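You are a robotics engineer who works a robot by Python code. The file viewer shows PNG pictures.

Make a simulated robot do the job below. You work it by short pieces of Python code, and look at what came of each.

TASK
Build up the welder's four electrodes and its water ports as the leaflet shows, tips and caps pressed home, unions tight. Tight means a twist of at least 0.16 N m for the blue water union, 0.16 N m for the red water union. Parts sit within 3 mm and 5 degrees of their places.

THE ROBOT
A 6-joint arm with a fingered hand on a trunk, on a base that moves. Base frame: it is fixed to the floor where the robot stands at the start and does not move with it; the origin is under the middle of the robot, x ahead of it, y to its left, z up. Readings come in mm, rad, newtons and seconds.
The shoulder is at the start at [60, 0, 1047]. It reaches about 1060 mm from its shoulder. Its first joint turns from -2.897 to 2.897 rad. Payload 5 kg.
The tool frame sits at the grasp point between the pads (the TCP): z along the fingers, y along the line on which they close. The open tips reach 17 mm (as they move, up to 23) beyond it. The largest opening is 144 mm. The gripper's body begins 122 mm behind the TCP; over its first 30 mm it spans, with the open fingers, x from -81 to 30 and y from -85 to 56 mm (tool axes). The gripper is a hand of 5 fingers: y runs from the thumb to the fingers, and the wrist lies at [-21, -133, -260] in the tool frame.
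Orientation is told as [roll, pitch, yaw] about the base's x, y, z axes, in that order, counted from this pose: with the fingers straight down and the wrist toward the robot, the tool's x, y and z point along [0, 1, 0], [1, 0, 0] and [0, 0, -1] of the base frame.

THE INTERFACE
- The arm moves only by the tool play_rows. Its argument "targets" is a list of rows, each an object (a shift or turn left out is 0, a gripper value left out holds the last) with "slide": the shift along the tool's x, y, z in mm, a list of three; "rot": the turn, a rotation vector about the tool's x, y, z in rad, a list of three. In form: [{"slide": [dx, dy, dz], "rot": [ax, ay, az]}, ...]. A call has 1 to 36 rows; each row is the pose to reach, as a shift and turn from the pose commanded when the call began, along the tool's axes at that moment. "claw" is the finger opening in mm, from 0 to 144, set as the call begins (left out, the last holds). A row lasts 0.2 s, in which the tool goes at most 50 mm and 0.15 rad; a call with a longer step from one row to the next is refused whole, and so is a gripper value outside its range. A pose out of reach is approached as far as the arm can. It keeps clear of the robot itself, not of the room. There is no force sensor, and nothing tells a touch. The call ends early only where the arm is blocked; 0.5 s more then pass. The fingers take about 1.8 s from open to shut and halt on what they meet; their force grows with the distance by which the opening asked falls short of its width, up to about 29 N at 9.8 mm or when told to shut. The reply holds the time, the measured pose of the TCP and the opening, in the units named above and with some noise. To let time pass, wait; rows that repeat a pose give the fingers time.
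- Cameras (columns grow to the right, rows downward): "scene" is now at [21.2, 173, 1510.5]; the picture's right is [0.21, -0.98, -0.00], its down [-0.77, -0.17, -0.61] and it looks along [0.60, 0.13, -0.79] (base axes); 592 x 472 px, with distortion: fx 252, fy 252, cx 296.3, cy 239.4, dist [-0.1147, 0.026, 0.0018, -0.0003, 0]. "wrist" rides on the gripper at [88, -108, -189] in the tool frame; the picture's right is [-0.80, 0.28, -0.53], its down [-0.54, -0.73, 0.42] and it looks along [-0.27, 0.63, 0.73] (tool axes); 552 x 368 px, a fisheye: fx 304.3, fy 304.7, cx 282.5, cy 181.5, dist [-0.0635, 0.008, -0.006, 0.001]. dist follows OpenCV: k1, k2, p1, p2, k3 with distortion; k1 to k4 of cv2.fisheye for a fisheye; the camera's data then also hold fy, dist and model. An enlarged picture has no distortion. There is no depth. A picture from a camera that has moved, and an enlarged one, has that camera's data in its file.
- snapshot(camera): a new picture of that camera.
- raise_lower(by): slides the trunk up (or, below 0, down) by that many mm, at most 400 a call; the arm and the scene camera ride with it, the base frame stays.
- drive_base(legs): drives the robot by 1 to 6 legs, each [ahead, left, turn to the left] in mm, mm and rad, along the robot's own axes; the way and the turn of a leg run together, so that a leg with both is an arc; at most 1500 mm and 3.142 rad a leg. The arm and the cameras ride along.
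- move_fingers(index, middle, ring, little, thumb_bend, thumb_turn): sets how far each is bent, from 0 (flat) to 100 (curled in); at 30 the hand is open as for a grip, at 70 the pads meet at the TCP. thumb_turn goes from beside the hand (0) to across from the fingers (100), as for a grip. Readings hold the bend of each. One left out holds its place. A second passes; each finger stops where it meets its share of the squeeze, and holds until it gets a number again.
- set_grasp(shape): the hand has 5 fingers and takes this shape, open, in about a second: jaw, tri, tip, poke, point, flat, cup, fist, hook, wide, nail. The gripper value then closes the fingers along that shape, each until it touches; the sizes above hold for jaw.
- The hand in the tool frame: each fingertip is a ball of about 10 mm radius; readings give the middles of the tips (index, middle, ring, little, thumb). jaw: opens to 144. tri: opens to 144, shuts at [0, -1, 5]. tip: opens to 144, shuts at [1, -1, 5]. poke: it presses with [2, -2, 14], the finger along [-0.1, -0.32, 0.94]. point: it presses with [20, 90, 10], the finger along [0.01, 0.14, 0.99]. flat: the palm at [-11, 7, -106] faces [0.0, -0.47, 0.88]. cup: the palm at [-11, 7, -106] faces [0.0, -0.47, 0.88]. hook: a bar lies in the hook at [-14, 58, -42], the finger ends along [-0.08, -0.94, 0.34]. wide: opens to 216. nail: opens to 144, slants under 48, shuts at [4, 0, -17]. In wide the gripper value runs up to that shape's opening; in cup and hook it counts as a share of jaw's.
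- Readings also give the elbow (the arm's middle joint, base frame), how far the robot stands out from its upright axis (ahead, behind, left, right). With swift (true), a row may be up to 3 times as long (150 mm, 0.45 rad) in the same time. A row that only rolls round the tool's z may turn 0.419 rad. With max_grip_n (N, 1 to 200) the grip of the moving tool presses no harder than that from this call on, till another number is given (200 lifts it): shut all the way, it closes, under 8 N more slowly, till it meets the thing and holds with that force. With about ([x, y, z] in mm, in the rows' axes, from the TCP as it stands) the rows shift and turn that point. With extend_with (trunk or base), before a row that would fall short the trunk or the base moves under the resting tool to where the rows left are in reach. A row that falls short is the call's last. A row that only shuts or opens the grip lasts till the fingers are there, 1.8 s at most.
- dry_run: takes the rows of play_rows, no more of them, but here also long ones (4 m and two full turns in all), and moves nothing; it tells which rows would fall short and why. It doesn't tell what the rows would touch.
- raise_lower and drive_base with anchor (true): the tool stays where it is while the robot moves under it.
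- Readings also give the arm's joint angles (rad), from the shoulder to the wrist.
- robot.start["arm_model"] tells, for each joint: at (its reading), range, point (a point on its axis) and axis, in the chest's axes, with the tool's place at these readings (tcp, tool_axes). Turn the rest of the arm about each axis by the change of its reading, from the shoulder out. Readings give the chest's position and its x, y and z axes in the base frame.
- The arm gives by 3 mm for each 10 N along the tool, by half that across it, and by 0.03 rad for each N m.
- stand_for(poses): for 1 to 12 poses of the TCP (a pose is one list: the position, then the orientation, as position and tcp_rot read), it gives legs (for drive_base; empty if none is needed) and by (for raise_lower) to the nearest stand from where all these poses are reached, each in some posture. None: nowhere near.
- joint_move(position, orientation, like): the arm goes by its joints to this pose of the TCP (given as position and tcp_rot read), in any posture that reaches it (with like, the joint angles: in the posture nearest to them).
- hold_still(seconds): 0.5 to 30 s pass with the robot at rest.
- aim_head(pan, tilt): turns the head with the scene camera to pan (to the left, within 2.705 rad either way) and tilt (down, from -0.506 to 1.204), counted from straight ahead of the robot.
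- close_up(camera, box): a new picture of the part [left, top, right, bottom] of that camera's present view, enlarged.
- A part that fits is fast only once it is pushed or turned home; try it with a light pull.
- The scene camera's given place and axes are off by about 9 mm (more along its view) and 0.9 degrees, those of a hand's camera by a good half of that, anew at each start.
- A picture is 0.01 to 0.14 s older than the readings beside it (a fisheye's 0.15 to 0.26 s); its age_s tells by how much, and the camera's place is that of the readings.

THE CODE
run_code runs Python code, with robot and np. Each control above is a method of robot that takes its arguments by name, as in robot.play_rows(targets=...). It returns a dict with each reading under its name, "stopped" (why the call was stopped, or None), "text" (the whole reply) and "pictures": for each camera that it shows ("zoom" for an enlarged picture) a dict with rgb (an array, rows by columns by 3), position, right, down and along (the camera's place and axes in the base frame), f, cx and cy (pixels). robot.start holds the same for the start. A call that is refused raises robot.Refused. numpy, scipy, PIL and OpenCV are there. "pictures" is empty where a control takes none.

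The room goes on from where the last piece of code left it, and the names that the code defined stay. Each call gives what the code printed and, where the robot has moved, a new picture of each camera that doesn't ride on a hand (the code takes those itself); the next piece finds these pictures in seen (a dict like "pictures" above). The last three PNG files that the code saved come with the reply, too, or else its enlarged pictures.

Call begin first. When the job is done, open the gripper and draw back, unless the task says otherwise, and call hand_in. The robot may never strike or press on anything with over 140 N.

Request:
begin()

```text
The code runs in /workdir/runs/start0.
t: 0.0
position: [471.4, -216.7, 1110.1]
tcp_rot: [-0.002, 0.0, 0.001]
width: 143.7
shape: jaw
bend: [30.0, 30.0, 30.0, 30.0, 30.0, 97.0]
fingertips: [[8.9, 81.5, 5.5], [-15.7, 82.2, 6.3], [-38.8, 83.0, 0.2], [-61.5, 79.6, -26.0], [-0.2, -82.2, 2.7]]
joint angles: [0.705, -0.236, 0.0, 1.976, 0.202, 1.107, -1.208]
elbow: [25.2, 25.1, 1400.8]
trunk travel left (down, up): [-456.0, 134.0]
robot x, y, heading: [-2.0, 0.1, -0.001]
stands out: [580.0, 319.0, 319.0, 319.0]
chest position: [-0.6, 0.1, 1047.6]
chest axes: [[1.0, 0.0, -0.0003], [0.0, 1.0, 0.0001], [0.0003, -0.0001, 1.0]]
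head pan, tilt: [0.211, 0.913]
at 0 s; pictures: scene
```

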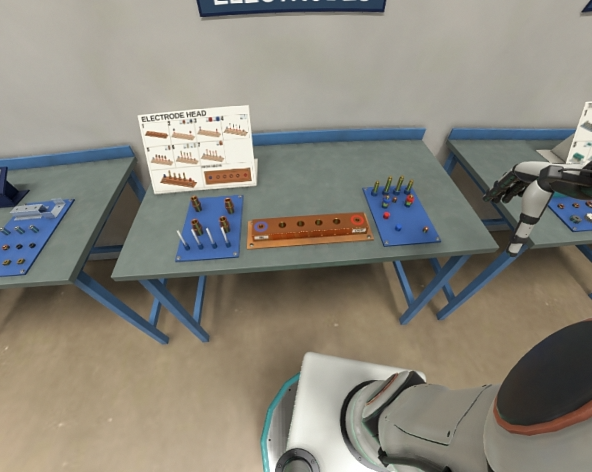

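```python
import numpy as np, cv2
from PIL import Image
print(robot.start.keys())
print(robot.start['arm_model'])
for k,v in robot.start['pictures']['scene'].items():
    if k!='rgb': print(k,v)
def save(rgb,name): Image.fromarray(np.asarray(rgb).astype(np.uint8)).save(name)
r=robot.close_up(camera='scene',box=[130,95,270,200]); print(r['text']); z=r['pictures']['zoom']; print(z['rgb'].shape); save(z['rgb'],'a.png')
r=robot.close_up(camera='scene',box=[165,180,275,270]); z=r['pictures']['zoom']; save(z['rgb'],'b.png')
r=robot.close_up(camera='scene',box=[350,165,460,255]); z=r['pictures']['zoom']; save(z['rgb'],'c.png')
```

```text
dict_keys(['stopped', 'text', 't', 'position', 'tcp_rot', 'width', 'shape', 'bend', 'fingertips', 'joint angles', 'elbow', 'trunk travel left (down, up)', 'robot x, y, heading', 'stands out', 'chest position', 'chest axes', 'head pan, tilt', 'pictures', 'arm_model'])
{'at': [0.70599, -0.23614, 0.0, 1.97624, 0.20263, 1.10619, -1.20812], 'range': [[-2.86234, 2.86234], [-1.46608, 2.05949], [0.0, 0.0], [0.03491, 2.56563], [-2.86234, 2.86234], [-2.86234, 2.86234], [-3.00197, 3.00197]], 'point': [[59.7, 0.0, -171.4], [59.7, 0.1, 0.3], [40.8, 16.2, 103.4], [25.5, 29.1, 353.3], [129.0, -59.2, 369.8], [338.3, -237.6, 322.9], [380.4, -237.6, 267.0]], 'axis': [[0.0003, -0.0001, -1.0], [0.6488, 0.761, 0.0002], [0.0, 0.0, 0.0], [0.6488, 0.761, 0.0002], [0.7502, -0.6395, -0.1681], [0.9478, 0.3066, 0.0878], [0.6019, -0.0006, -0.7986]], 'slides': [False, False, False, False, False, False, False], 'tcp': [471.7, -216.4, 62.7], 'tool_axes': [[0.0006, 1.0, -0.0002], [1.0, -0.0006, 0.0], [0.0, -0.0002, -1.0]]}
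position [  21.2  173.  1510.5]
right [ 2.089e-01 -9.779e-01 -1.000e-04]
down [-0.7741 -0.1653 -0.6111]
along [ 0.5975  0.1278 -0.7916]
f 252.0
cx 296.3
cy 239.4
fy 252.0
dist [-0.1147  0.026   0.0018 -0.0003  0.    ]
model radial
age_s 0.024
3.81 times; it has an f, cx and cy of its own
(476, 592, 3)
at 0 s; pictures: a.png, b.png, c.png
```

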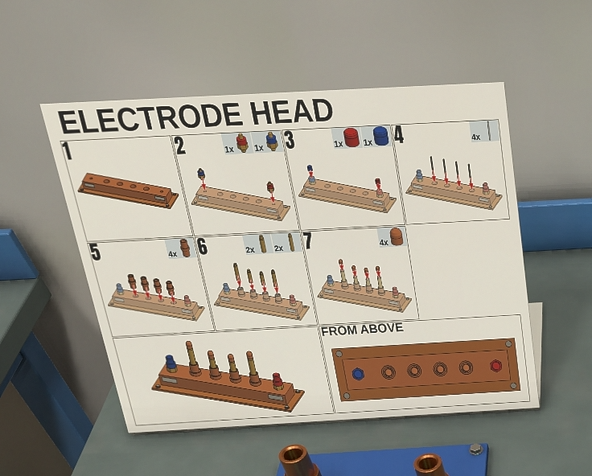

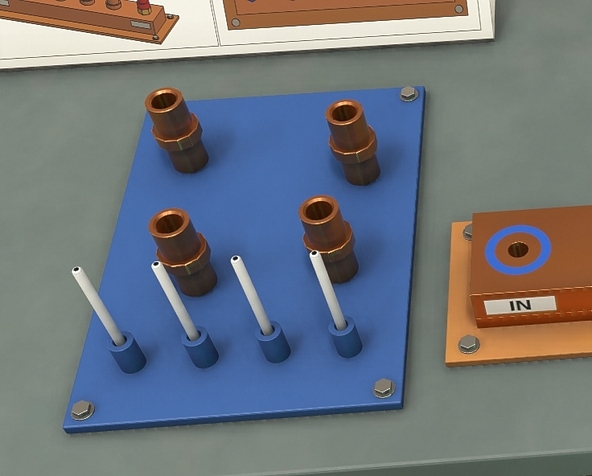

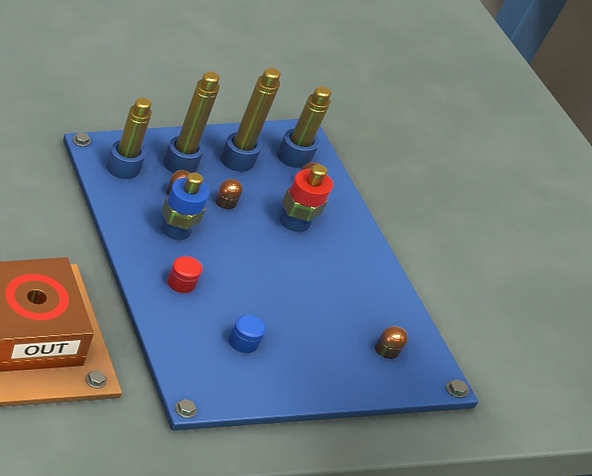

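```python
r=robot.close_up(camera='scene',box=[165,110,255,160]); z=r['pictures']['zoom']; save(cv2.resize(z['rgb'],None,fx=2,fy=2,interpolation=cv2.INTER_CUBIC),'a.png')
r=robot.close_up(camera='scene',box=[145,140,235,196]); z=r['pictures']['zoom']; save(cv2.resize(z['rgb'],None,fx=2,fy=2,interpolation=cv2.INTER_CUBIC),'b.png')
r=robot.close_up(camera='scene',box=[240,195,380,265]); z=r['pictures']['zoom']; save(cv2.resize(z['rgb'],None,fx=2,fy=2,interpolation=cv2.INTER_CUBIC),'c.png')
print(r['text'], {k:v for k,v in z.items() if k!='rgb'})
```

```text
4.17 times; it has an f, cx and cy of its own {'position': array([  21.2,  173. , 1510.5]), 'right': array([ 2.089e-01, -9.779e-01, -1.000e-04]), 'down': array([-0.7741, -0.1653, -0.6111]), 'along': array([ 0.5975,  0.1278, -0.7916]), 'f': 1050.5, 'cx': 237.0, 'cy': 278.4, 'age_s': 0.024}
at 0 s; pictures: a.png, b.png, c.png
```

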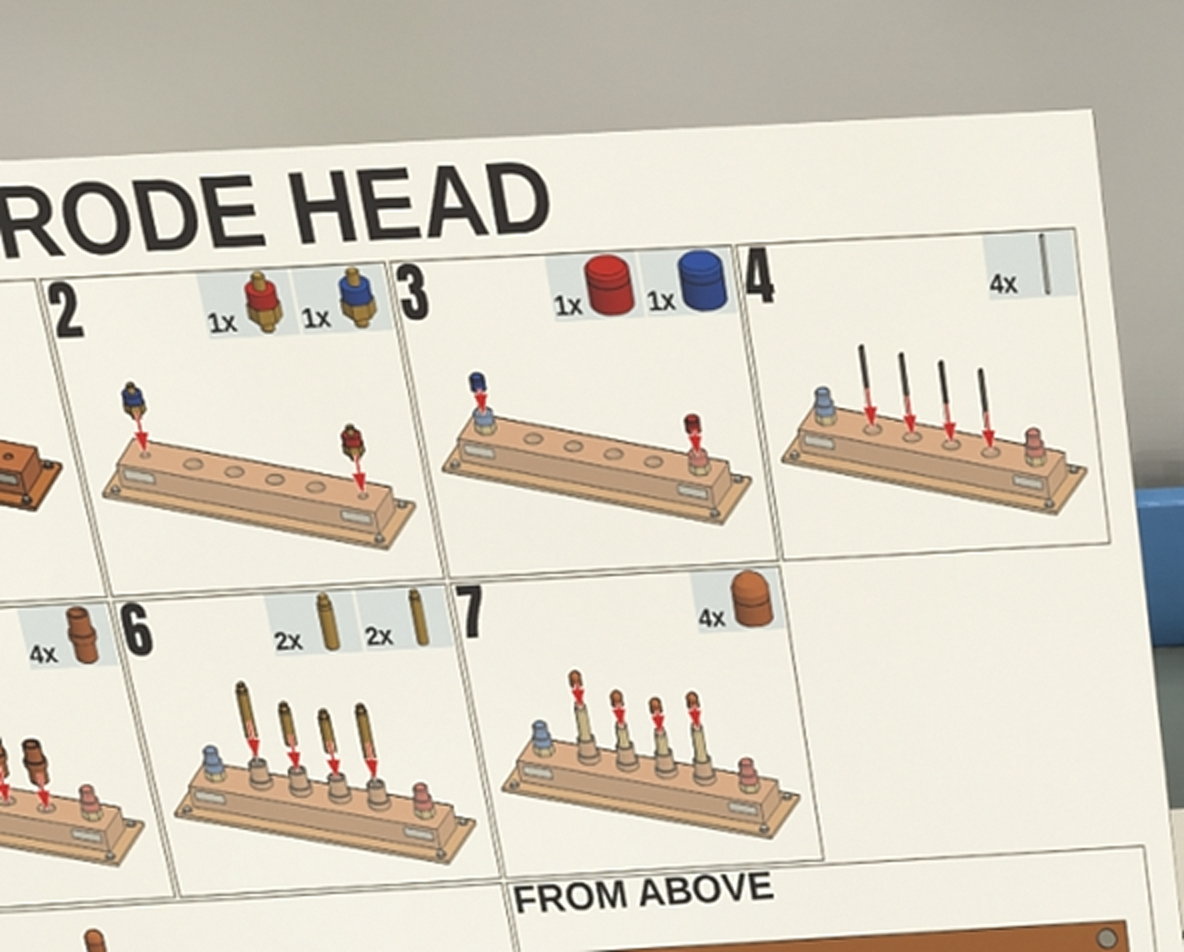

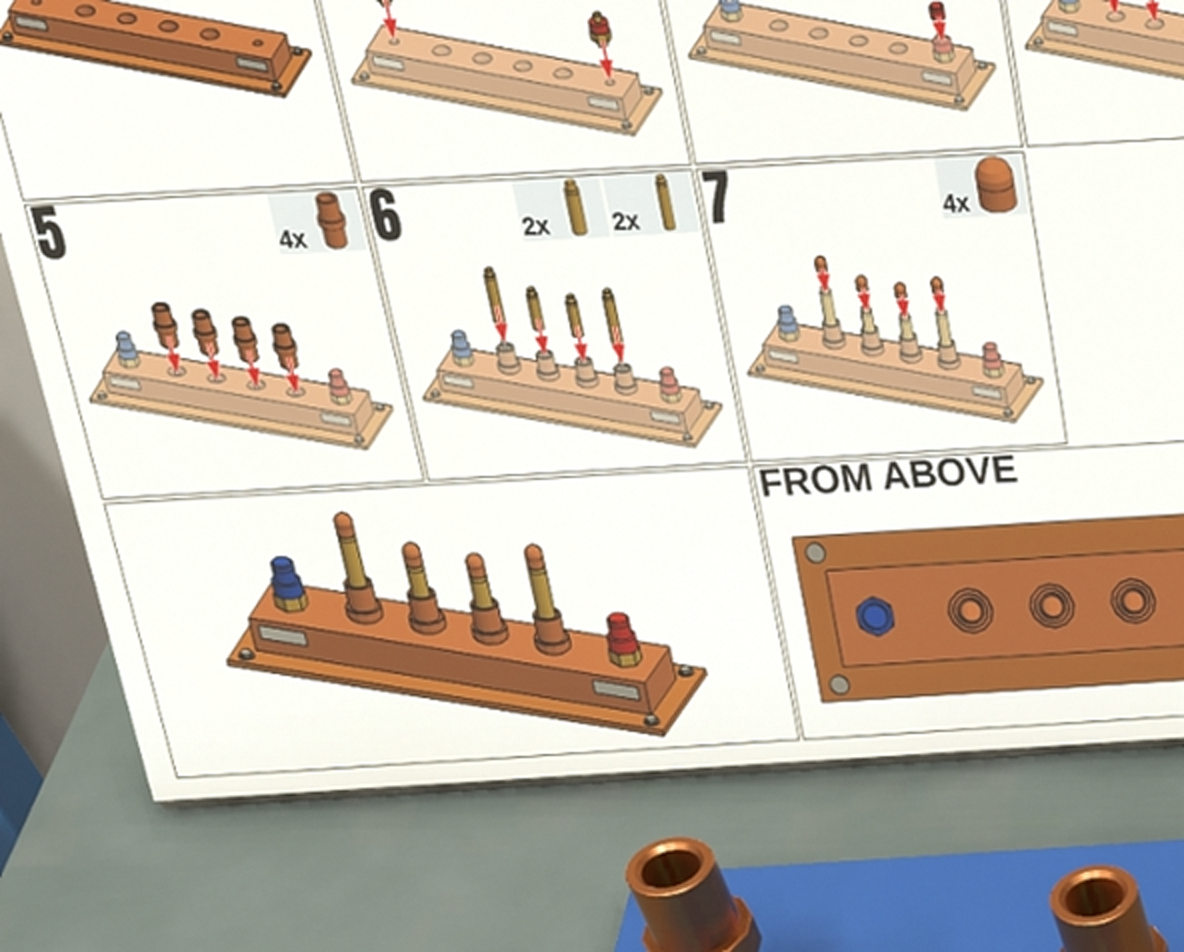

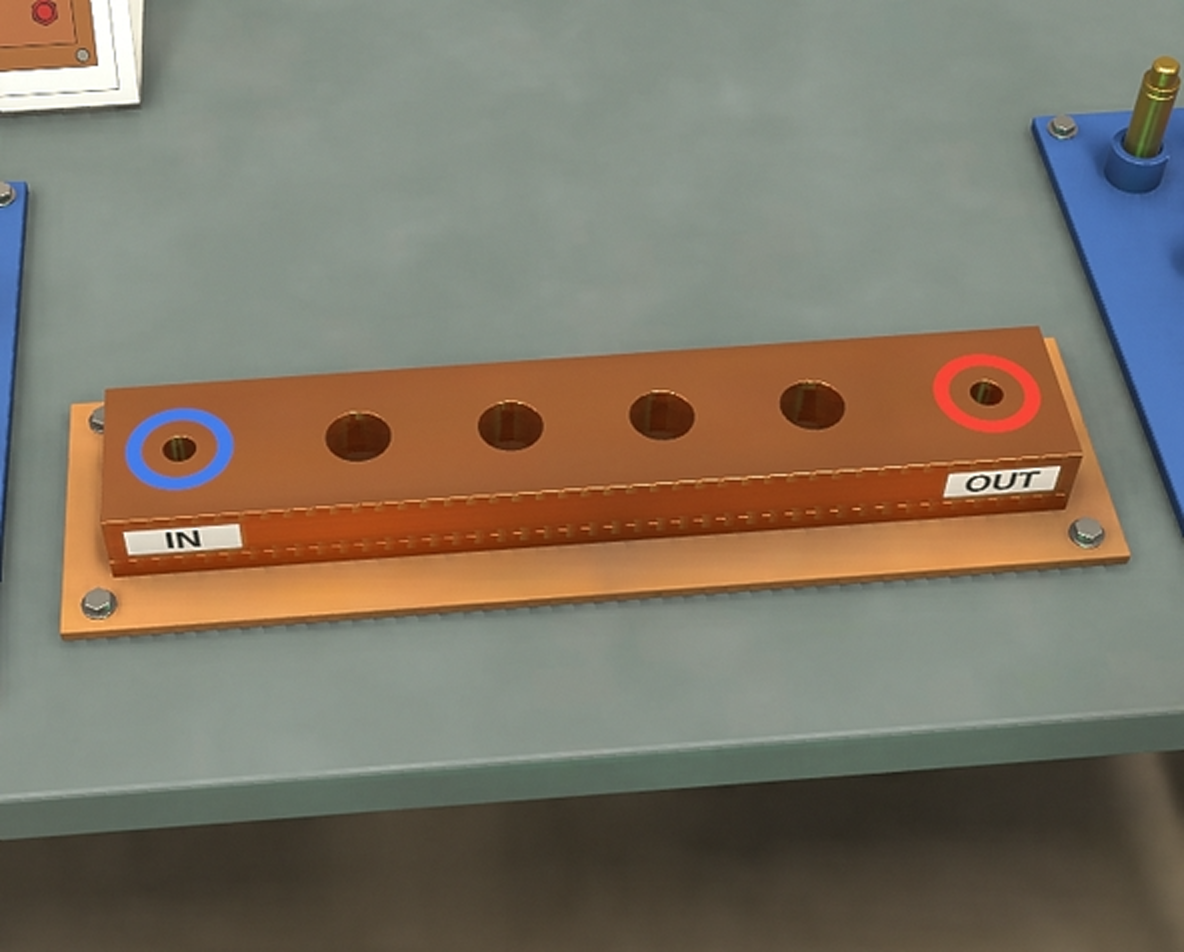

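```python
from scipy.spatial.transform import Rotation as Rot
r=robot.snapshot(camera='wrist'); print(r['text']); print(r.keys())
w=r['pictures']['wrist']; print({k:v for k,v in w.items() if k!='rgb'})
save(cv2.resize(w['rgb'],None,fx=2,fy=2,interpolation=cv2.INTER_CUBIC),'a.png')
def ray(p,u,v):
    if p.get('model')=='radial':
        K=np.array([[p['f'],0,p['cx']],[0,p['fy'],p['cy']],[0,0,1.]])
        x,y=cv2.undistortPointsIter(np.array([[[u,v]]],float),K,np.array(p['dist'],float),None,None,(3,100,1e-9))[0,0]
    elif 'dist' in p:
        K=np.array([[p['f'],0,p['cx']],[0,p['fy'],p['cy']],[0,0,1.]])
        x,y=cv2.fisheye.undistortPoints(np.array([[[u,v]]],float),K,np.array(p['dist'],float))[0,0]
    else:
        x,y=(u-p['cx'])/p['f'],(v-p['cy'])/p['f']
    d=x*np.array(p['right'])+y*np.array(p['down'])+np.array(p['along'])
    return np.array(p['position'],float),d/np.linalg.norm(d)
def onz(p,u,v,z):
    o,d=ray(p,u,v); return o+d*(z-o[2])/d[2]
s0=robot.start['pictures']['scene']
for zz in (700,750,800,850,900):
    print(zz,[onz(s0,u,v,zz).round() for u,v in [(112,277),(498,248),(425,140),(261,226),(358,219)]])
```

```text
taken
dict_keys(['stopped', 'text', 'taken', 'pictures'])
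{'position': array([ 365.4, -127.8, 1298. ]), 'right': array([ 0.2835, -0.7965,  0.5341]), 'down': array([-0.726 , -0.5421, -0.423 ]), 'along': array([ 0.6265, -0.2679, -0.732 ]), 'f': 304.3, 'cx': 282.5, 'cy': 181.5, 'fy': 304.7, 'dist': array([-0.0635,  0.008 , -0.006 ,  0.001 ]), 'model': 'fisheye', 'age_s': 0.176}
700 [array([307., 961., 700.]), array([ 769., -546.,  700.]), array([1576., -323.,  700.]), array([672., 466., 700.]), array([800.,  64., 700.])]
750 [array([289., 912., 750.]), array([ 723., -501.,  750.]), array([1480., -292.,  750.]), array([632., 448., 750.]), array([752.,  70., 750.])]
800 [array([271., 864., 800.]), array([ 677., -457.,  800.]), array([1385., -262.,  800.]), array([592., 429., 800.]), array([704.,  77., 800.])]
850 [array([254., 815., 850.]), array([ 631., -413.,  850.]), array([1289., -231.,  850.]), array([552., 411., 850.]), array([656.,  84., 850.])]
900 [array([236., 767., 900.]), array([ 584., -368.,  900.]), array([1193., -201.,  900.]), array([511., 393., 900.]), array([608.,  91., 900.])]
at 0 s; pictures: a.png
```

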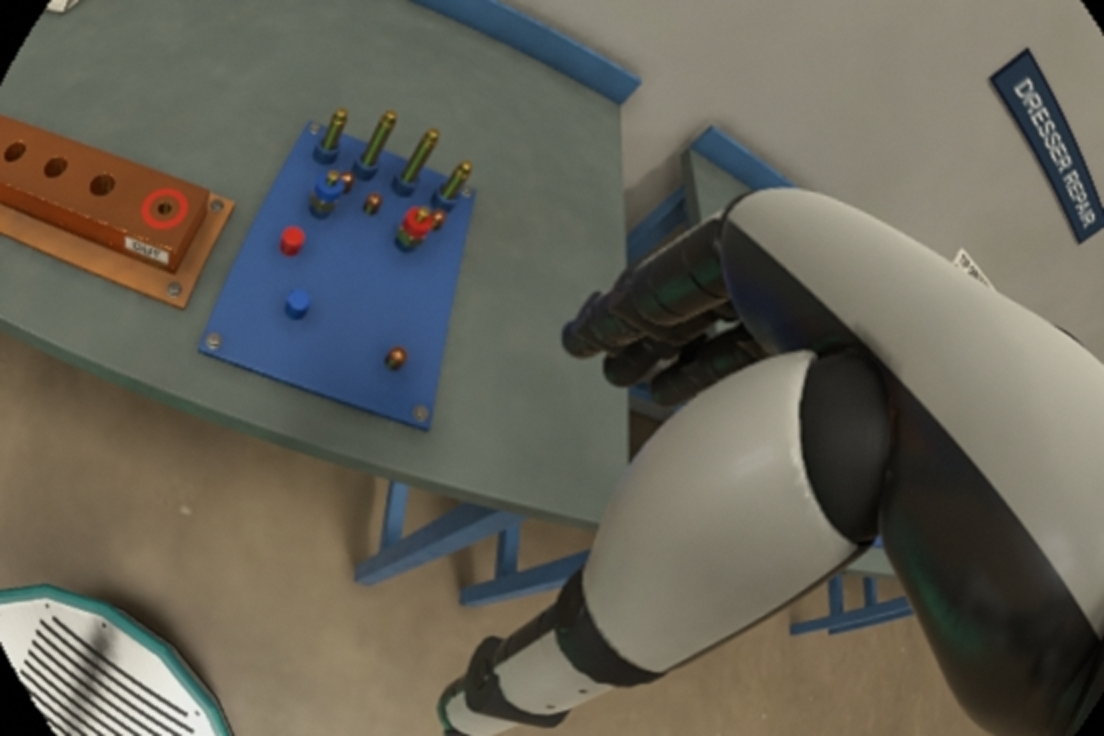

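```python
def tri(rays):
    A=np.zeros((3,3));b=np.zeros(3)
    for o,d in rays:
        M=np.eye(3)-np.outer(d,d);A+=M;b+=M@o
    x=np.linalg.solve(A,b)
    return x,[float(np.linalg.norm(np.cross(x-o,d))) for o,d in rays]
for nm,a,b in [('red',(987,393),(165,208)),('h4',(812,404),(102,184)),('h3',(662,414),(56,167)),('bolt',(1087,531),(174,289)),('boltT',(1062,126),(314,128))]:
    print(nm,tri([ray(z,a[0]/2,a[1]/2),ray(w,b[0]/2,b[1]/2)]))
for nm,a in [('blue',(179,449)),('h1',(358,436)),('h2',(510,425)),('h3',(662,414)),('h4',(812,404)),('red',(987,393))]:
    print(nm,onz(z,a[0]/2,a[1]/2,880))
```

```text
red (array([606.61754314,  92.01357182, 896.13118596]), [0.04119065921384392, 0.04119065921399809])
h4 (array([586.53481817, 158.78708524, 896.69106189]), [0.49042256730173994, 0.4904225673017871])
h3 (array([570.68561306, 215.52934151, 895.20835046]), [0.6800968792170303, 0.6800968792169753])
bolt (array([568.95725708,  45.18254737, 866.8014941 ]), [0.4950287333934869, 0.49502873339362924])
boltT (array([810.79743103,  64.10640465, 863.19797382]), [1.1881202705048697, 1.188120270504568])
blue [525.35271936 399.90075664 880.        ]
h1 [546.69354128 332.44299054 880.        ]
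h2 [564.96292099 274.62578371 880.        ]
h3 [583.38780611 216.31644805 880.        ]
h4 [601.26546457 158.23384032 880.        ]
red [621.93418932  89.87526976 880.        ]
at 0 s; pictures: none, as the robot has not moved
```

```python
np.set_printoptions(suppress=True,precision=3,linewidth=150)
R0=np.array([[0,1,0],[1,0,0],[0,0,-1.]]).T
def rpy2R(rpy): return Rot.from_euler('xyz',rpy).as_matrix()@R0
def R2rpy(R): return Rot.from_matrix(R@R0.T).as_euler('xyz')
for i in range(5):
    r=robot.hold_still(seconds=0.5); print(r['position'],r['tcp_rot'],r['joint angles'],r['robot x, y, heading'],r['chest position'])
print(r['text'])
r=robot.aim_head(pan=-0.7,tilt=0.55)
ims=[]
for sh in ['tip','tri','nail']:
    r=robot.set_grasp(shape=sh); print(sh,r['width'],r['bend'],r['fingertips'])
    for c in (60,30,16,0):
        r=robot.play_rows(targets=[{}],claw=c); print(c,r['width'],r['bend'],r['fingertips'],r['t'])
        if c==16:
            ims.append(robot.close_up(camera='scene',box=[226,176,386,304])['pictures']['zoom']['rgb'])
            ims.append(cv2.resize(robot.snapshot(camera='wrist')['pictures']['wrist']['rgb'],(714,476)))
print(r['text'])
for i,n in enumerate('abc'): save(np.hstack(ims[2*i:2*i+2]),n+'.png')
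```

```text
[471.5, -216.7, 1110.2] [-0.002, 0.0, 0.001] [0.705, -0.236, 0.0, 1.976, 0.202, 1.107, -1.208] [-2.0, 0.1, -0.001] [-0.6, 0.1, 1047.6]
[471.5, -216.7, 1110.1] [-0.002, 0.0, 0.001] [0.705, -0.236, 0.0, 1.976, 0.202, 1.107, -1.208] [-2.0, 0.1, -0.001] [-0.6, 0.1, 1047.6]
[471.4, -216.7, 1110.1] [-0.002, 0.0, 0.001] [0.705, -0.236, 0.0, 1.976, 0.202, 1.107, -1.208] [-2.0, 0.1, -0.001] [-0.6, 0.1, 1047.6]
[471.4, -216.7, 1110.1] [-0.002, 0.0, 0.001] [0.705, -0.236, 0.0, 1.976, 0.202, 1.107, -1.208] [-2.0, 0.1, -0.001] [-0.6, 0.1, 1047.6]
[471.4, -216.7, 1110.1] [-0.002, 0.0, 0.001] [0.705, -0.236, 0.0, 1.976, 0.202, 1.107, -1.208] [-2.0, 0.1, -0.001] [-0.6, 0.1, 1047.6]
t: 2.5
position: [471.4, -216.7, 1110.1]
tcp_rot: [-0.002, 0.0, 0.001]
width: 143.7
shape: jaw
bend: [30.0, 30.0, 30.0, 30.0, 30.0, 97.0]
fingertips: [[8.9, 81.5, 5.5], [-15.7, 82.2, 6.3], [-38.8, 83.0, 0.2], [-61.5, 79.6, -26.0], [-0.2, -82.2, 2.7]]
joint angles: [0.705, -0.236, 0.0, 1.976, 0.202, 1.107, -1.208]
elbow: [25.2, 25.1, 1400.8]
trunk travel left (down, up): [-456.0, 134.0]
robot x, y, heading: [-2.0, 0.1, -0.001]
stands out: [580.0, 319.0, 319.0, 319.0]
chest position: [-0.6, 0.1, 1047.6]
chest axes: [[1.0, 0.0, -0.0003], [0.0, 1.0, 0.0001], [0.0003, -0.0001, 1.0]]
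head pan, tilt: [0.211, 0.913]
tip 136.2 [31.0, 90.0, 93.0, 94.0, 31.0, 97.0] [[0.2, 81.0, 4.5], [-12.5, -5.3, -60.5], [-35.8, -10.7, -73.1], [-50.9, -12.6, -82.3], [-0.2, -82.2, 2.7]]
60 59.5 [53.0, 93.0, 95.0, 96.0, 53.0, 100.0] [[0.1, 39.8, 6.1], [-13.2, -6.1, -67.5], [-34.4, -10.2, -78.0], [-53.2, -11.8, -88.3], [-0.5, -41.9, 4.4]] 7.1
30 29.3 [62.0, 93.0, 95.0, 96.0, 62.0, 100.0] [[0.6, 25.3, 4.8], [-11.3, -5.3, -67.0], [-34.7, -9.6, -78.8], [-53.2, -11.8, -88.3], [0.5, -26.7, 3.6]] 8.8
16 13.6 [64.0, 93.0, 95.0, 96.0, 66.0, 100.0] [[1.5, 17.7, 6.1], [-13.0, -5.4, -67.8], [-35.5, -10.1, -78.0], [-50.7, -12.2, -88.6], [0.6, -19.6, 3.7]] 9.7
0 0.0 [68.0, 93.0, 95.0, 96.0, 70.0, 100.0] [[1.9, 4.9, 5.8], [-12.7, -4.5, -66.9], [-34.9, -9.9, -78.7], [-50.7, -12.2, -88.6], [-0.2, -10.7, 4.9]] 10.6
tri 134.8 [31.0, 33.0, 95.0, 96.0, 33.0, 98.0] [[12.3, 80.6, 5.5], [-13.1, 76.5, 6.1], [-34.9, -9.9, -78.7], [-51.8, -10.5, -88.6], [1.2, -78.1, 4.4]]
60 58.4 [53.0, 53.0, 95.0, 96.0, 54.0, 100.0] [[11.9, 39.1, 6.0], [-12.1, 40.0, 5.5], [-35.3, -10.6, -77.9], [-50.3, -11.9, -87.1], [0.2, -40.8, 5.4]] 13.5
30 30.5 [62.0, 62.0, 95.0, 96.0, 61.0, 100.0] [[12.4, 24.9, 5.5], [-11.5, 24.0, 5.1], [-35.5, -9.7, -79.2], [-50.3, -11.9, -87.1], [0.8, -23.8, 3.1]] 14.8
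16 16.2 [70.0, 68.0, 97.0, 98.0, 66.0, 100.0] [[12.5, 13.4, 4.6], [-11.6, 14.6, 3.9], [-35.3, -9.6, -82.4], [-50.5, -11.3, -91.2], [1.2, -12.2, 1.9]] 16.3
0 0.1 [71.0, 71.0, 96.0, 97.0, 70.0, 100.0] [[11.9, 5.4, 5.5], [-11.9, 5.8, 5.4], [-34.9, -10.1, -81.5], [-51.2, -11.2, -89.9], [0.2, -6.6, 2.1]] 17.4
nail 133.1 [32.0, 93.0, 96.0, 97.0, 29.0, 99.0] [[1.6, 79.5, 5.5], [-13.4, -6.2, -65.8], [-35.5, -10.5, -79.5], [-50.5, -12.5, -88.3], [1.5, -73.9, 4.7]]
60 59.9 [58.0, 93.0, 95.0, 96.0, 48.0, 100.0] [[0.4, 39.9, -4.7], [-12.8, -4.6, -66.6], [-35.1, -9.4, -78.7], [-50.7, -11.3, -88.5], [0.1, -40.8, -7.1]] 20.2
30 28.1 [71.0, 93.0, 95.0, 96.0, 48.0, 100.0] [[2.4, 24.4, -16.1], [-11.4, -5.7, -67.1], [-35.1, -9.4, -78.7], [-52.2, -10.8, -87.8], [2.9, -26.3, -18.1]] 21.9
16 16.6 [73.0, 93.0, 95.0, 96.0, 51.0, 100.0] [[3.6, 17.7, -16.1], [-11.4, -5.7, -67.1], [-35.1, -9.4, -78.7], [-52.2, -10.8, -87.8], [3.6, -19.0, -18.3]] 23.0
0 0.2 [75.0, 94.0, 96.0, 97.0, 58.0, 100.0] [[6.1, 6.8, -16.1], [-12.5, -5.2, -69.5], [-35.7, -10.1, -81.1], [-51.0, -10.5, -90.1], [2.9, -8.1, -18.0]] 24.3
t: 24.3
position: [471.5, -216.9, 1109.9]
tcp_rot: [-0.002, 0.0, 0.001]
width: 0.2
shape: nail
bend: [75.0, 94.0, 96.0, 97.0, 58.0, 100.0]
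fingertips: [[6.1, 6.8, -16.1], [-12.5, -5.2, -69.5], [-35.7, -10.1, -81.1], [-51.0, -10.5, -90.1], [2.9, -8.1, -18.0]]
joint angles: [0.705, -0.236, 0.0, 1.976, 0.202, 1.107, -1.208]
elbow: [27.4, 30.9, 1401.0]
joints allow a turn about the tool's z of: [2.967, -1.396]
trunk travel left (down, up): [-456.0, 134.0]
robot x, y, heading: [-2.0, 0.1, -0.001]
stands out: [542.0, 319.0, 319.0, 319.0]
chest position: [-0.6, 0.1, 1047.6]
chest axes: [[1.0, 0.0, -0.0003], [0.0, 1.0, 0.0001], [0.0003, -0.0001, 1.0]]
head pan, tilt: [-0.698, 0.55]
at 24 s; pictures: scene, a.png, b.png, c.png
```

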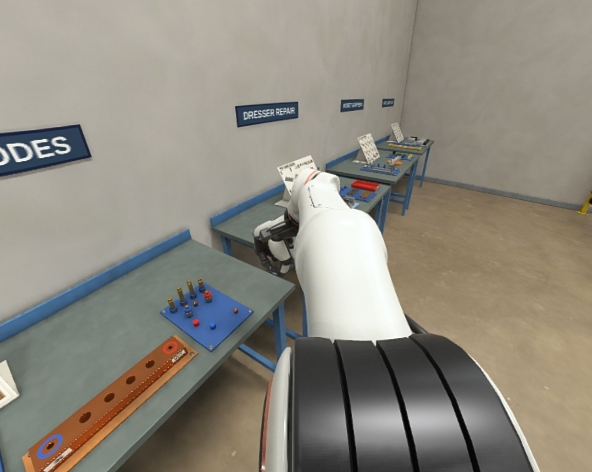

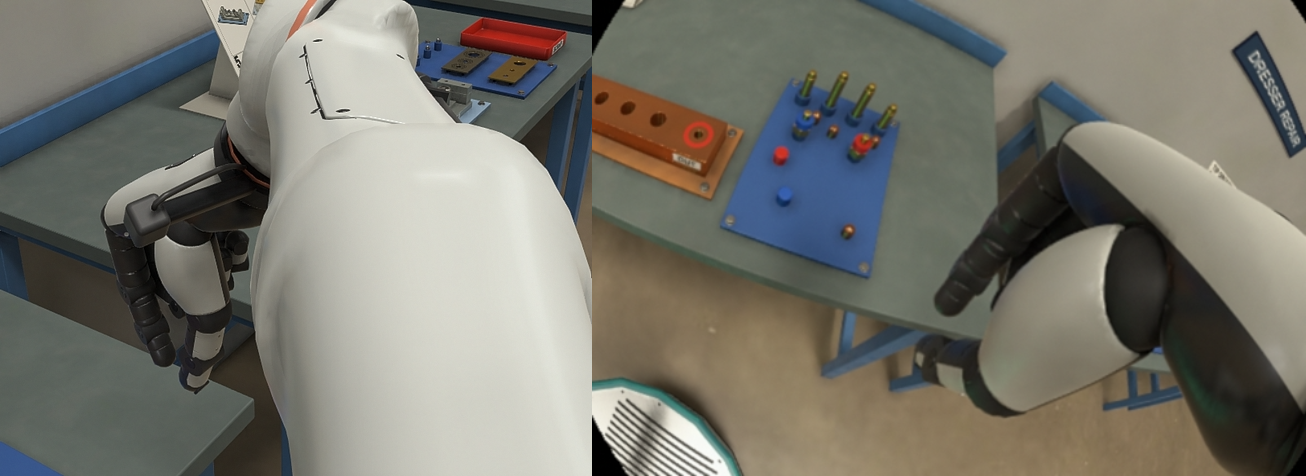

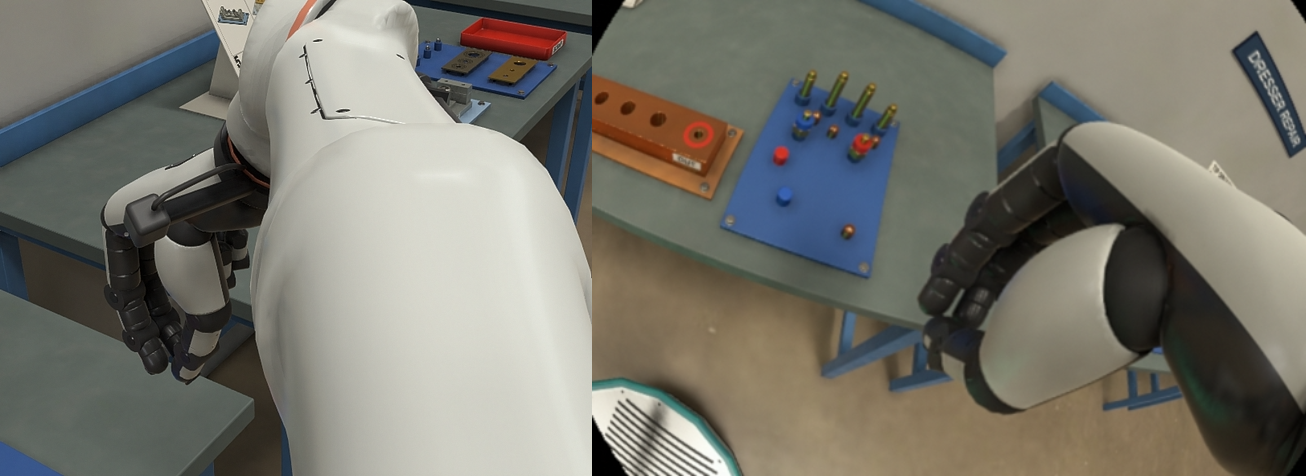

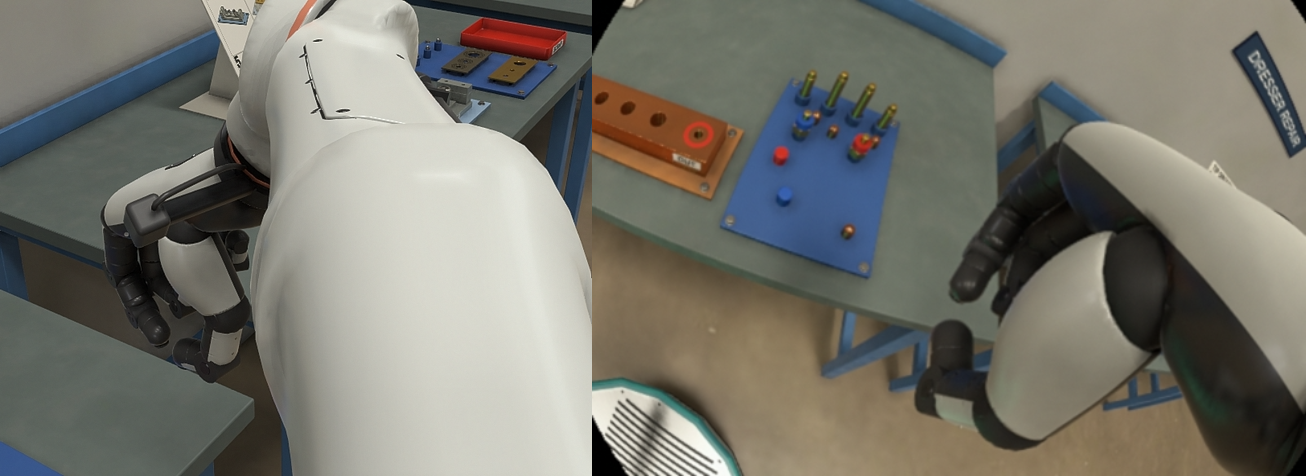

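```python
r=robot.set_grasp(shape='tip'); r=robot.play_rows(targets=[{}],claw=50)
r=robot.aim_head(pan=0.211,tilt=0.913)
yawT=np.radians(17.3); U=np.array([np.cos(yawT),np.sin(yawT),0]); V=np.array([-np.sin(yawT),np.cos(yawT),0])
def uv(p): return np.array([p@U,p@V,p[2]])
for nm,(u,v),zz in [('tableFL',(112,277),855),('tableFR',(498,248),855),('LtrayFL',(176,261),861),('LtrayFR',(239,257),861),('LtrayBR',(243,195),861),('RtrayFL',(383,246),861),('RtrayFR',(441,241),861),('RtrayBL',(363,188),861),('RtrayBR',(413,185),861),('leafL',(154,194),855),('leafR',(257,186),855),('blue',(261,226),896),('red',(358,219),896)]:
    p=onz(s0,u,v,zz); print(nm,p.round(),uv(p).round())
AM=robot.start['arm_model']
def fk(q):
    T=np.eye(4); pts=[]
    for i in range(7):
        a=np.array(AM['axis'][i]); p=np.array(AM['point'][i])
        pts.append(T[:3,:3]@p+T[:3,3])
        if np.linalg.norm(a)<.5: continue
        Rr=Rot.from_rotvec(a/np.linalg.norm(a)*(q[i]-AM['at'][i])).as_matrix()
        Ti=np.eye(4);Ti[:3,:3]=Rr;Ti[:3,3]=p-Rr@p
        T=T@Ti
    return T[:3,:3]@np.array(AM['tcp'])+T[:3,3], T[:3,:3]@np.array(AM['tool_axes']).T, pts
from scipy.optimize import least_squares
def ik(p,R,q0=None):
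    q0=np.array(AM['at'] if q0 is None else q0)
    def f(q):
        pp,RR,_=fk(q); return np.r_[pp-p,300*Rot.from_matrix(RR@R.T).as_rotvec(),q[2]]
    s=least_squares(f,q0); return s.x,np.linalg.norm(s.fun)
for pos in [(560,0),(560,170),(560,-170),(500,430),(700,400),(750,-350),(500,-350)]:
    for yaw in (0,0.5,1.0,1.57,-0.5,-1):
        q,e=ik(np.array([pos[0],pos[1],900-1047.]),rpy2R([0,0,yaw]),[-np.arctan2(pos[1],pos[0]),0.3,0,1.5,0.2,1.1,-1.2]); print(pos,yaw,q.round(2),round(e,1))
```

```text
tableFL [252. 810. 855.] [482. 699. 855.]
tableFR [ 626. -408.  855.] [ 476. -576.  855.]
LtrayFL [350. 629. 861.] [521. 496. 861.]
LtrayFR [407. 438. 861.] [519. 297. 861.]
LtrayBR [678. 521. 861.] [802. 296. 861.]
RtrayFL [544.  -2. 861.] [ 519. -164.  861.]
RtrayFR [ 607. -200.  861.] [ 520. -372.  861.]
RtrayBL [816.  75. 861.] [ 801. -171.  861.]
RtrayBR [ 884. -127.  861.] [ 806. -384.  861.]
leafL [623. 885. 855.] [857. 659. 855.]
leafR [745. 487. 855.] [857. 244. 855.]
blue [515. 395. 896.] [609. 224. 896.]
red [611.  90. 896.] [611. -96. 896.]
(560, 0) 0 [ 0.06 -0.02 -0.    2.31  0.11  0.24 -0.27] 0.0
(560, 0) 0.5 [ 0.21  0.07  0.    2.21  0.75  0.61 -1.58] 0.0
(560, 0) 1.0 [ 0.27  0.22 -0.    2.01  0.56  1.03 -2.09] 0.0
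(560, 0) 1.57 [ 0.25  0.41 -0.    1.76  0.24  1.47 -2.55] 0.0
(560, 0) -0.5 [-0.12  0.01 -0.    2.28  2.38 -0.54 -1.64] 0.0
(560, 0) -1 [-0.24  0.12 -0.    2.14  2.54 -0.99 -1.05] 0.0
(560, 170) 0 [-0.38  0.06  0.    2.22 -0.85  0.39  0.94] 0.0
(560, 170) 0.5 [-0.22  0.08 -0.    2.2   0.54  0.33 -0.92] 0.0
(560, 170) 1.0 [-0.1   0.19 -0.    2.06  0.69  0.76 -1.75] 0.0
(560, 170) 1.57 [-0.07  0.37  0.    1.81  0.42  1.24 -2.26] 0.0
(560, 170) -0.5 [-0.52  0.14  0.    2.12  2.47 -0.84 -1.25] 0.0
(560, 170) -1 [-0.58  0.29  0.    1.92  2.74 -1.27 -0.79] 0.0
(560, -170) 0 [ 0.48  0.1  -0.    2.17  0.69  0.46 -1.28] 0.0
(560, -170) 0.5 [ 0.57  0.24  0.    2.    0.63  0.89 -1.91] 0.0
(560, -170) 1.0 [ 0.58  0.4   0.    1.77  0.37  1.31 -2.33] 0.0
(560, -170) 1.57 [ 0.53  0.57  0.    1.5   0.01  1.75 -2.81] 0.0
(560, -170) -0.5 [ 0.32  0.05 -0.    2.23  2.76 -0.28 -2.49] 0.0
(560, -170) -1 [ 0.17  0.11 -0.    2.16  2.42 -0.7  -1.43] 0.0
(500, 430) 0 [-0.93  0.34  0.    1.85 -1.05  0.82  1.3 ] 0.0
(500, 430) 0.5 [-0.81  0.27 -0.    1.95 -0.66  0.4   0.68] 0.0
(500, 430) 1.0 [-0.67  0.3   0.    1.92  0.47  0.42 -0.92] 0.0
(500, 430) 1.57 [-0.57  0.43 -0.    1.72  0.56  0.91 -1.77] 0.0
(500, 430) -0.5 [-0.99  0.48  0.    1.64 -1.1   1.29  1.51] 0.0
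(500, 430) -1 [-0.99  0.66  0.    1.35 -1.12  1.74  1.62] 0.0
(700, 400) 0 [-0.64  0.66  0.    1.37 -0.82  0.78  0.84] 0.0
(700, 400) 0.5 [-0.54  0.62  0.    1.42 -0.18  0.52 -0.06] 0.0
(700, 400) 1.0 [-0.44  0.7  -0.    1.29  0.35  0.76 -1.12] 0.0
(700, 400) 1.57 [-0.38  0.93 -0.    0.9   0.29  1.34 -1.8 ] 0.0
(700, 400) -0.5 [-0.71  0.8   0.    1.12 -1.05  1.27  1.16] 0.0
(700, 400) -1 [-0.74  1.09  0.    0.61 -1.25  1.9   1.17] 0.0
(750, -350) 0 [ 0.59  0.77 -0.    1.18  0.32  0.82 -1.13] 0.0
(750, -350) 0.5 [ 0.64  0.99  0.    0.79  0.26  1.35 -1.73] 0.0
(750, -350) 1.0 [ 0.64  1.32  0.    0.21  0.01  1.95 -2.24] 24.0
(750, -350) 1.57 [ 0.6   1.31  0.    0.21 -0.25  2.26 -2.89] 73.7
(750, -350) -0.5 [ 0.5   0.68 -0.    1.33 -0.15  0.57 -0.14] 0.0
(750, -350) -1 [ 0.39  0.71  0.    1.28 -0.78  0.79  0.77] 0.0
(500, -350) 0 [ 0.88  0.27  0.    1.95  0.66  0.77 -1.71] 0.0
(500, -350) 0.5 [ 0.91  0.43  0.    1.73  0.44  1.21 -2.17] 0.0
(500, -350) 1.0 [ 0.89  0.6  -0.    1.46  0.14  1.62 -2.6 ] 0.0
(500, -350) 1.57 [ 0.81  0.76 -0.    1.19 -0.27  2.07 -3.14] 0.0
(500, -350) -0.5 [ 0.77  0.16  0.    2.1   0.49  0.35 -0.86] 0.0
(500, -350) -1 [ 0.62  0.14  0.    2.12 -0.82  0.4   0.89] 0.0
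at 29 s; pictures: scene
```

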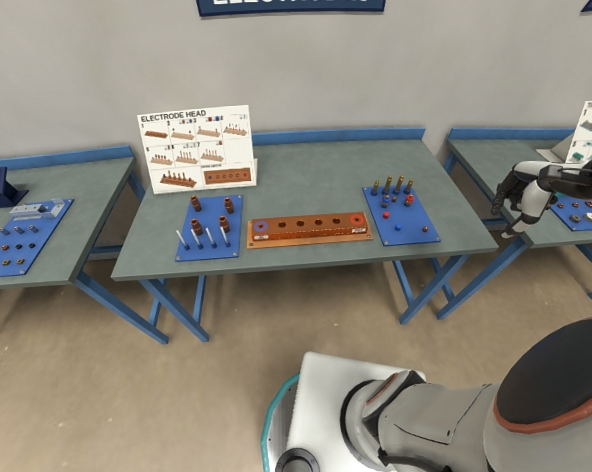

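```python
for zc in (947,847,797):
  print('chest',zc)
  for pos in [(540,0),(540,160),(540,-160),(480,400),(700,400),(710,-400),(480,-400)]:
    out=[]
    for yaw in (-1,-0.5,0,0.5,1.0,1.57):
        q,e=ik(np.array([pos[0],pos[1],920.-zc]),rpy2R([0,0,yaw]),[-np.arctan2(pos[1],pos[0]),0.0,0,1.7,0.,1.1,-yaw]); out.append('%5.2f/%5.2f/%5.2f/%4.2f/%d'%(q[4],q[5],q[6],q[3],e))
    print(pos,'  '.join(out))
```

```text
chest 947
(540, 0) -1.06/ 1.26/ 1.23/2.05/0  -0.79/ 0.83/ 0.76/2.18/0  -0.09/ 0.62/-0.27/2.20/0   0.38/ 0.88/-1.31/2.11/0   0.35/ 1.29/-1.95/1.93/0   0.09/ 1.74/-2.52/1.68/0
(540, 160) -1.12/ 1.52/ 1.37/1.85/0  -0.99/ 1.09/ 1.09/2.04/0  -0.59/ 0.70/ 0.47/2.13/0   0.16/ 0.67/-0.69/2.11/0   0.40/ 1.02/-1.55/1.98/0   0.25/ 1.49/-2.18/1.74/0
(540, -160) -0.92/ 0.97/ 0.96/2.07/0  -0.38/ 0.64/ 0.17/2.14/0   0.29/ 0.75/-0.99/2.08/0   0.39/ 1.13/-1.73/1.93/0   0.22/ 1.55/-2.26/1.71/0  -0.12/ 2.01/-2.83/1.44/0
(480, 400) -1.22/ 1.96/ 1.41/1.36/0  -1.12/ 1.49/ 1.28/1.63/0  -0.94/ 1.04/ 0.99/1.83/0  -0.49/ 0.67/ 0.33/1.92/0   0.19/ 0.70/-0.78/1.88/0   0.37/ 1.14/-1.66/1.69/0
(700, 400) -1.50/ 2.30/ 0.74/0.21/8  -1.07/ 1.52/ 0.90/0.93/0  -0.76/ 1.03/ 0.58/1.21/0  -0.25/ 0.82/-0.16/1.27/0   0.16/ 1.02/-1.02/1.13/0   0.12/ 1.63/-1.73/0.64/0
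(710, -400) -0.67/ 0.97/ 0.44/1.19/0  -0.13/ 0.84/-0.36/1.21/0   0.17/ 1.13/-1.17/1.01/0   0.06/ 1.76/-1.77/0.43/0  -0.08/ 2.14/-2.33/0.21/43  -0.42/ 2.51/-3.06/0.21/91
(480, -400) -0.47/ 0.67/ 0.29/1.92/0   0.21/ 0.71/-0.82/1.88/0   0.37/ 1.09/-1.60/1.72/0   0.22/ 1.54/-2.14/1.47/0  -0.08/ 2.02/-2.67/1.17/0  -0.68/ 2.66/-3.48/0.83/0
chest 847
(540, 0) -1.08/ 1.50/ 0.97/1.85/0  -0.75/ 1.09/ 0.51/1.98/0  -0.19/ 0.92/-0.33/2.00/0   0.19/ 1.14/-1.22/1.91/0   0.20/ 1.52/-1.87/1.74/0  -0.04/ 2.00/-2.51/1.49/0
(540, 160) -1.20/ 1.77/ 1.12/1.66/0  -0.98/ 1.33/ 0.84/1.84/0  -0.57/ 0.98/ 0.26/1.93/0  -0.01/ 0.95/-0.66/1.91/0   0.23/ 1.26/-1.46/1.79/0   0.12/ 1.73/-2.13/1.55/0
(540, -160) -0.89/ 1.21/ 0.71/1.88/0  -0.40/ 0.93/ 0.01/1.94/0   0.10/ 1.01/-0.91/1.89/0   0.23/ 1.37/-1.64/1.73/0   0.09/ 1.80/-2.21/1.51/0  -0.29/ 2.33/-2.89/1.23/0
(480, 400) -1.42/ 2.26/ 1.10/1.14/0  -1.18/ 1.73/ 1.03/1.43/0  -0.93/ 1.27/ 0.75/1.64/0  -0.49/ 0.95/ 0.15/1.73/0   0.03/ 0.97/-0.74/1.69/0   0.21/ 1.37/-1.58/1.50/0
(700, 400) -1.57/ 2.37/ 0.63/0.21/34  -1.18/ 1.85/ 0.58/0.55/0  -0.78/ 1.31/ 0.37/0.95/0  -0.33/ 1.11/-0.25/1.03/0  -0.00/ 1.31/-1.00/0.85/0  -0.04/ 1.95/-1.70/0.21/13
(710, -400) -0.69/ 1.25/ 0.24/0.94/0  -0.24/ 1.14/-0.43/0.96/0   0.00/ 1.44/-1.14/0.69/0  -0.03/ 1.94/-1.74/0.21/22  -0.10/ 2.21/-2.31/0.21/69  -0.47/ 2.61/-3.09/0.21/118
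(480, -400) -0.47/ 0.94/ 0.12/1.73/0   0.04/ 0.98/-0.78/1.69/0   0.21/ 1.33/-1.51/1.52/0   0.09/ 1.79/-2.10/1.26/0  -0.25/ 2.35/-2.73/0.91/0  -1.09/ 3.14/-3.85/0.74/24
chest 797
(540, 0) -1.11/ 1.62/ 0.85/1.73/0  -0.76/ 1.23/ 0.41/1.86/0  -0.24/ 1.07/-0.36/1.88/0   0.11/ 1.27/-1.20/1.79/0   0.13/ 1.65/-1.85/1.61/0  -0.12/ 2.16/-2.52/1.36/0
(540, 160) -1.26/ 1.91/ 0.98/1.53/0  -1.00/ 1.46/ 0.72/1.72/0  -0.58/ 1.12/ 0.17/1.81/0  -0.07/ 1.09/-0.67/1.79/0   0.15/ 1.38/-1.43/1.66/0   0.05/ 1.87/-2.12/1.42/0
(540, -160) -0.90/ 1.34/ 0.60/1.76/0  -0.43/ 1.07/-0.05/1.82/0   0.03/ 1.15/-0.90/1.76/0   0.16/ 1.50/-1.61/1.61/0   0.02/ 1.93/-2.21/1.38/0  -0.42/ 2.54/-2.98/1.08/0
(480, 400) -1.58/ 2.47/ 0.88/0.98/0  -1.24/ 1.87/ 0.89/1.30/0  -0.94/ 1.40/ 0.64/1.51/0  -0.51/ 1.09/ 0.07/1.61/0  -0.04/ 1.11/-0.74/1.57/0   0.14/ 1.50/-1.55/1.37/0
(700, 400) -1.60/ 2.39/ 0.58/0.21/50  -1.31/ 2.08/ 0.34/0.21/8  -0.82/ 1.48/ 0.24/0.75/0  -0.38/ 1.28/-0.32/0.84/0  -0.10/ 1.51/-1.01/0.61/0  -0.05/ 1.97/-1.69/0.21/30
(710, -400) -0.73/ 1.43/ 0.12/0.73/0  -0.31/ 1.32/-0.48/0.76/0  -0.16/ 1.78/-1.17/0.21/0  -0.03/ 1.96/-1.72/0.21/39  -0.10/ 2.23/-2.29/0.21/85  -0.48/ 2.65/-3.09/0.21/134
(480, -400) -0.49/ 1.08/ 0.04/1.61/0  -0.03/ 1.12/-0.78/1.56/0   0.14/ 1.46/-1.49/1.39/0   0.02/ 1.93/-2.09/1.11/0  -0.42/ 2.61/-2.82/0.70/0  -1.08/ 3.14/-3.82/0.75/46
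at 29 s; pictures: none, as the robot has not moved
```

```python
r=robot.drive_base(legs=[[0,0,0.302],[70,64,0]]); print(r['text'])
r=robot.raise_lower(by=-127,anchor=True); print(r['text'])
r=robot.aim_head(pan=-0.25,tilt=0.8); print(r['text'])
```

```text
t: 31.2
position: [562.7, 17.5, 1109.1]
tcp_rot: [0.001, 0.0, 0.305]
width: 51.0
shape: tip
bend: [56.0, 93.0, 95.0, 96.0, 56.0, 100.0]
fingertips: [[-0.2, 35.4, 6.1], [-13.1, -6.1, -66.3], [-34.9, -9.9, -78.9], [-51.7, -12.2, -87.9], [0.5, -36.5, 4.3]]
joint angles: [0.705, -0.236, 0.0, 1.976, 0.202, 1.107, -1.208]
elbow: [62.2, 118.0, 1401.9]
trunk travel left (down, up): [-456.0, 134.0]
robot x, y, heading: [48.6, 80.6, 0.305]
stands out: [542.0, 319.0, 319.0, 319.0]
chest position: [48.9, 82.2, 1047.5]
chest axes: [[0.954, 0.2999, -0.0004], [-0.2999, 0.954, 0.0], [0.0004, 0.0001, 1.0]]
head pan, tilt: [0.209, 0.915]
t: 33.9
position: [563.1, 18.4, 1109.6]
tcp_rot: [0.001, -0.001, 0.305]
width: 51.0
shape: tip
bend: [56.0, 93.0, 95.0, 96.0, 56.0, 100.0]
fingertips: [[-0.2, 35.4, 6.1], [-13.1, -6.1, -66.3], [-34.9, -9.9, -78.9], [-51.7, -12.2, -87.9], [0.5, -36.5, 4.3]]
joint angles: [0.707, -0.206, 0.0, 1.637, 0.012, 1.449, -1.168]
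elbow: [72.5, 114.0, 1274.9]
trunk travel left (down, up): [-329.0, 261.0]
robot x, y, heading: [48.6, 80.7, 0.305]
stands out: [542.0, 319.0, 319.0, 319.0]
chest position: [48.8, 81.4, 920.0]
chest axes: [[0.954, 0.2999, -0.0003], [-0.2999, 0.954, 0.0001], [0.0003, 0.0, 1.0]]
head pan, tilt: [0.209, 0.915]
t: 35.2
position: [563.2, 18.5, 1109.2]
tcp_rot: [0.001, -0.001, 0.305]
width: 51.0
shape: tip
bend: [56.0, 93.0, 95.0, 96.0, 56.0, 100.0]
fingertips: [[-0.2, 35.4, 6.1], [-13.1, -6.1, -66.3], [-34.9, -9.9, -78.9], [-51.7, -12.2, -87.9], [0.5, -36.5, 4.3]]
joint angles: [0.705, -0.206, 0.0, 1.637, 0.012, 1.447, -1.168]
elbow: [72.5, 114.0, 1274.9]
trunk travel left (down, up): [-329.0, 261.0]
robot x, y, heading: [48.6, 80.7, 0.305]
stands out: [543.0, 319.0, 319.0, 319.0]
chest position: [48.8, 81.4, 920.0]
chest axes: [[0.954, 0.2999, -0.0003], [-0.2999, 0.954, 0.0001], [0.0003, 0.0, 1.0]]
head pan, tilt: [-0.25, 0.799]
at 35 s; pictures: scene
```

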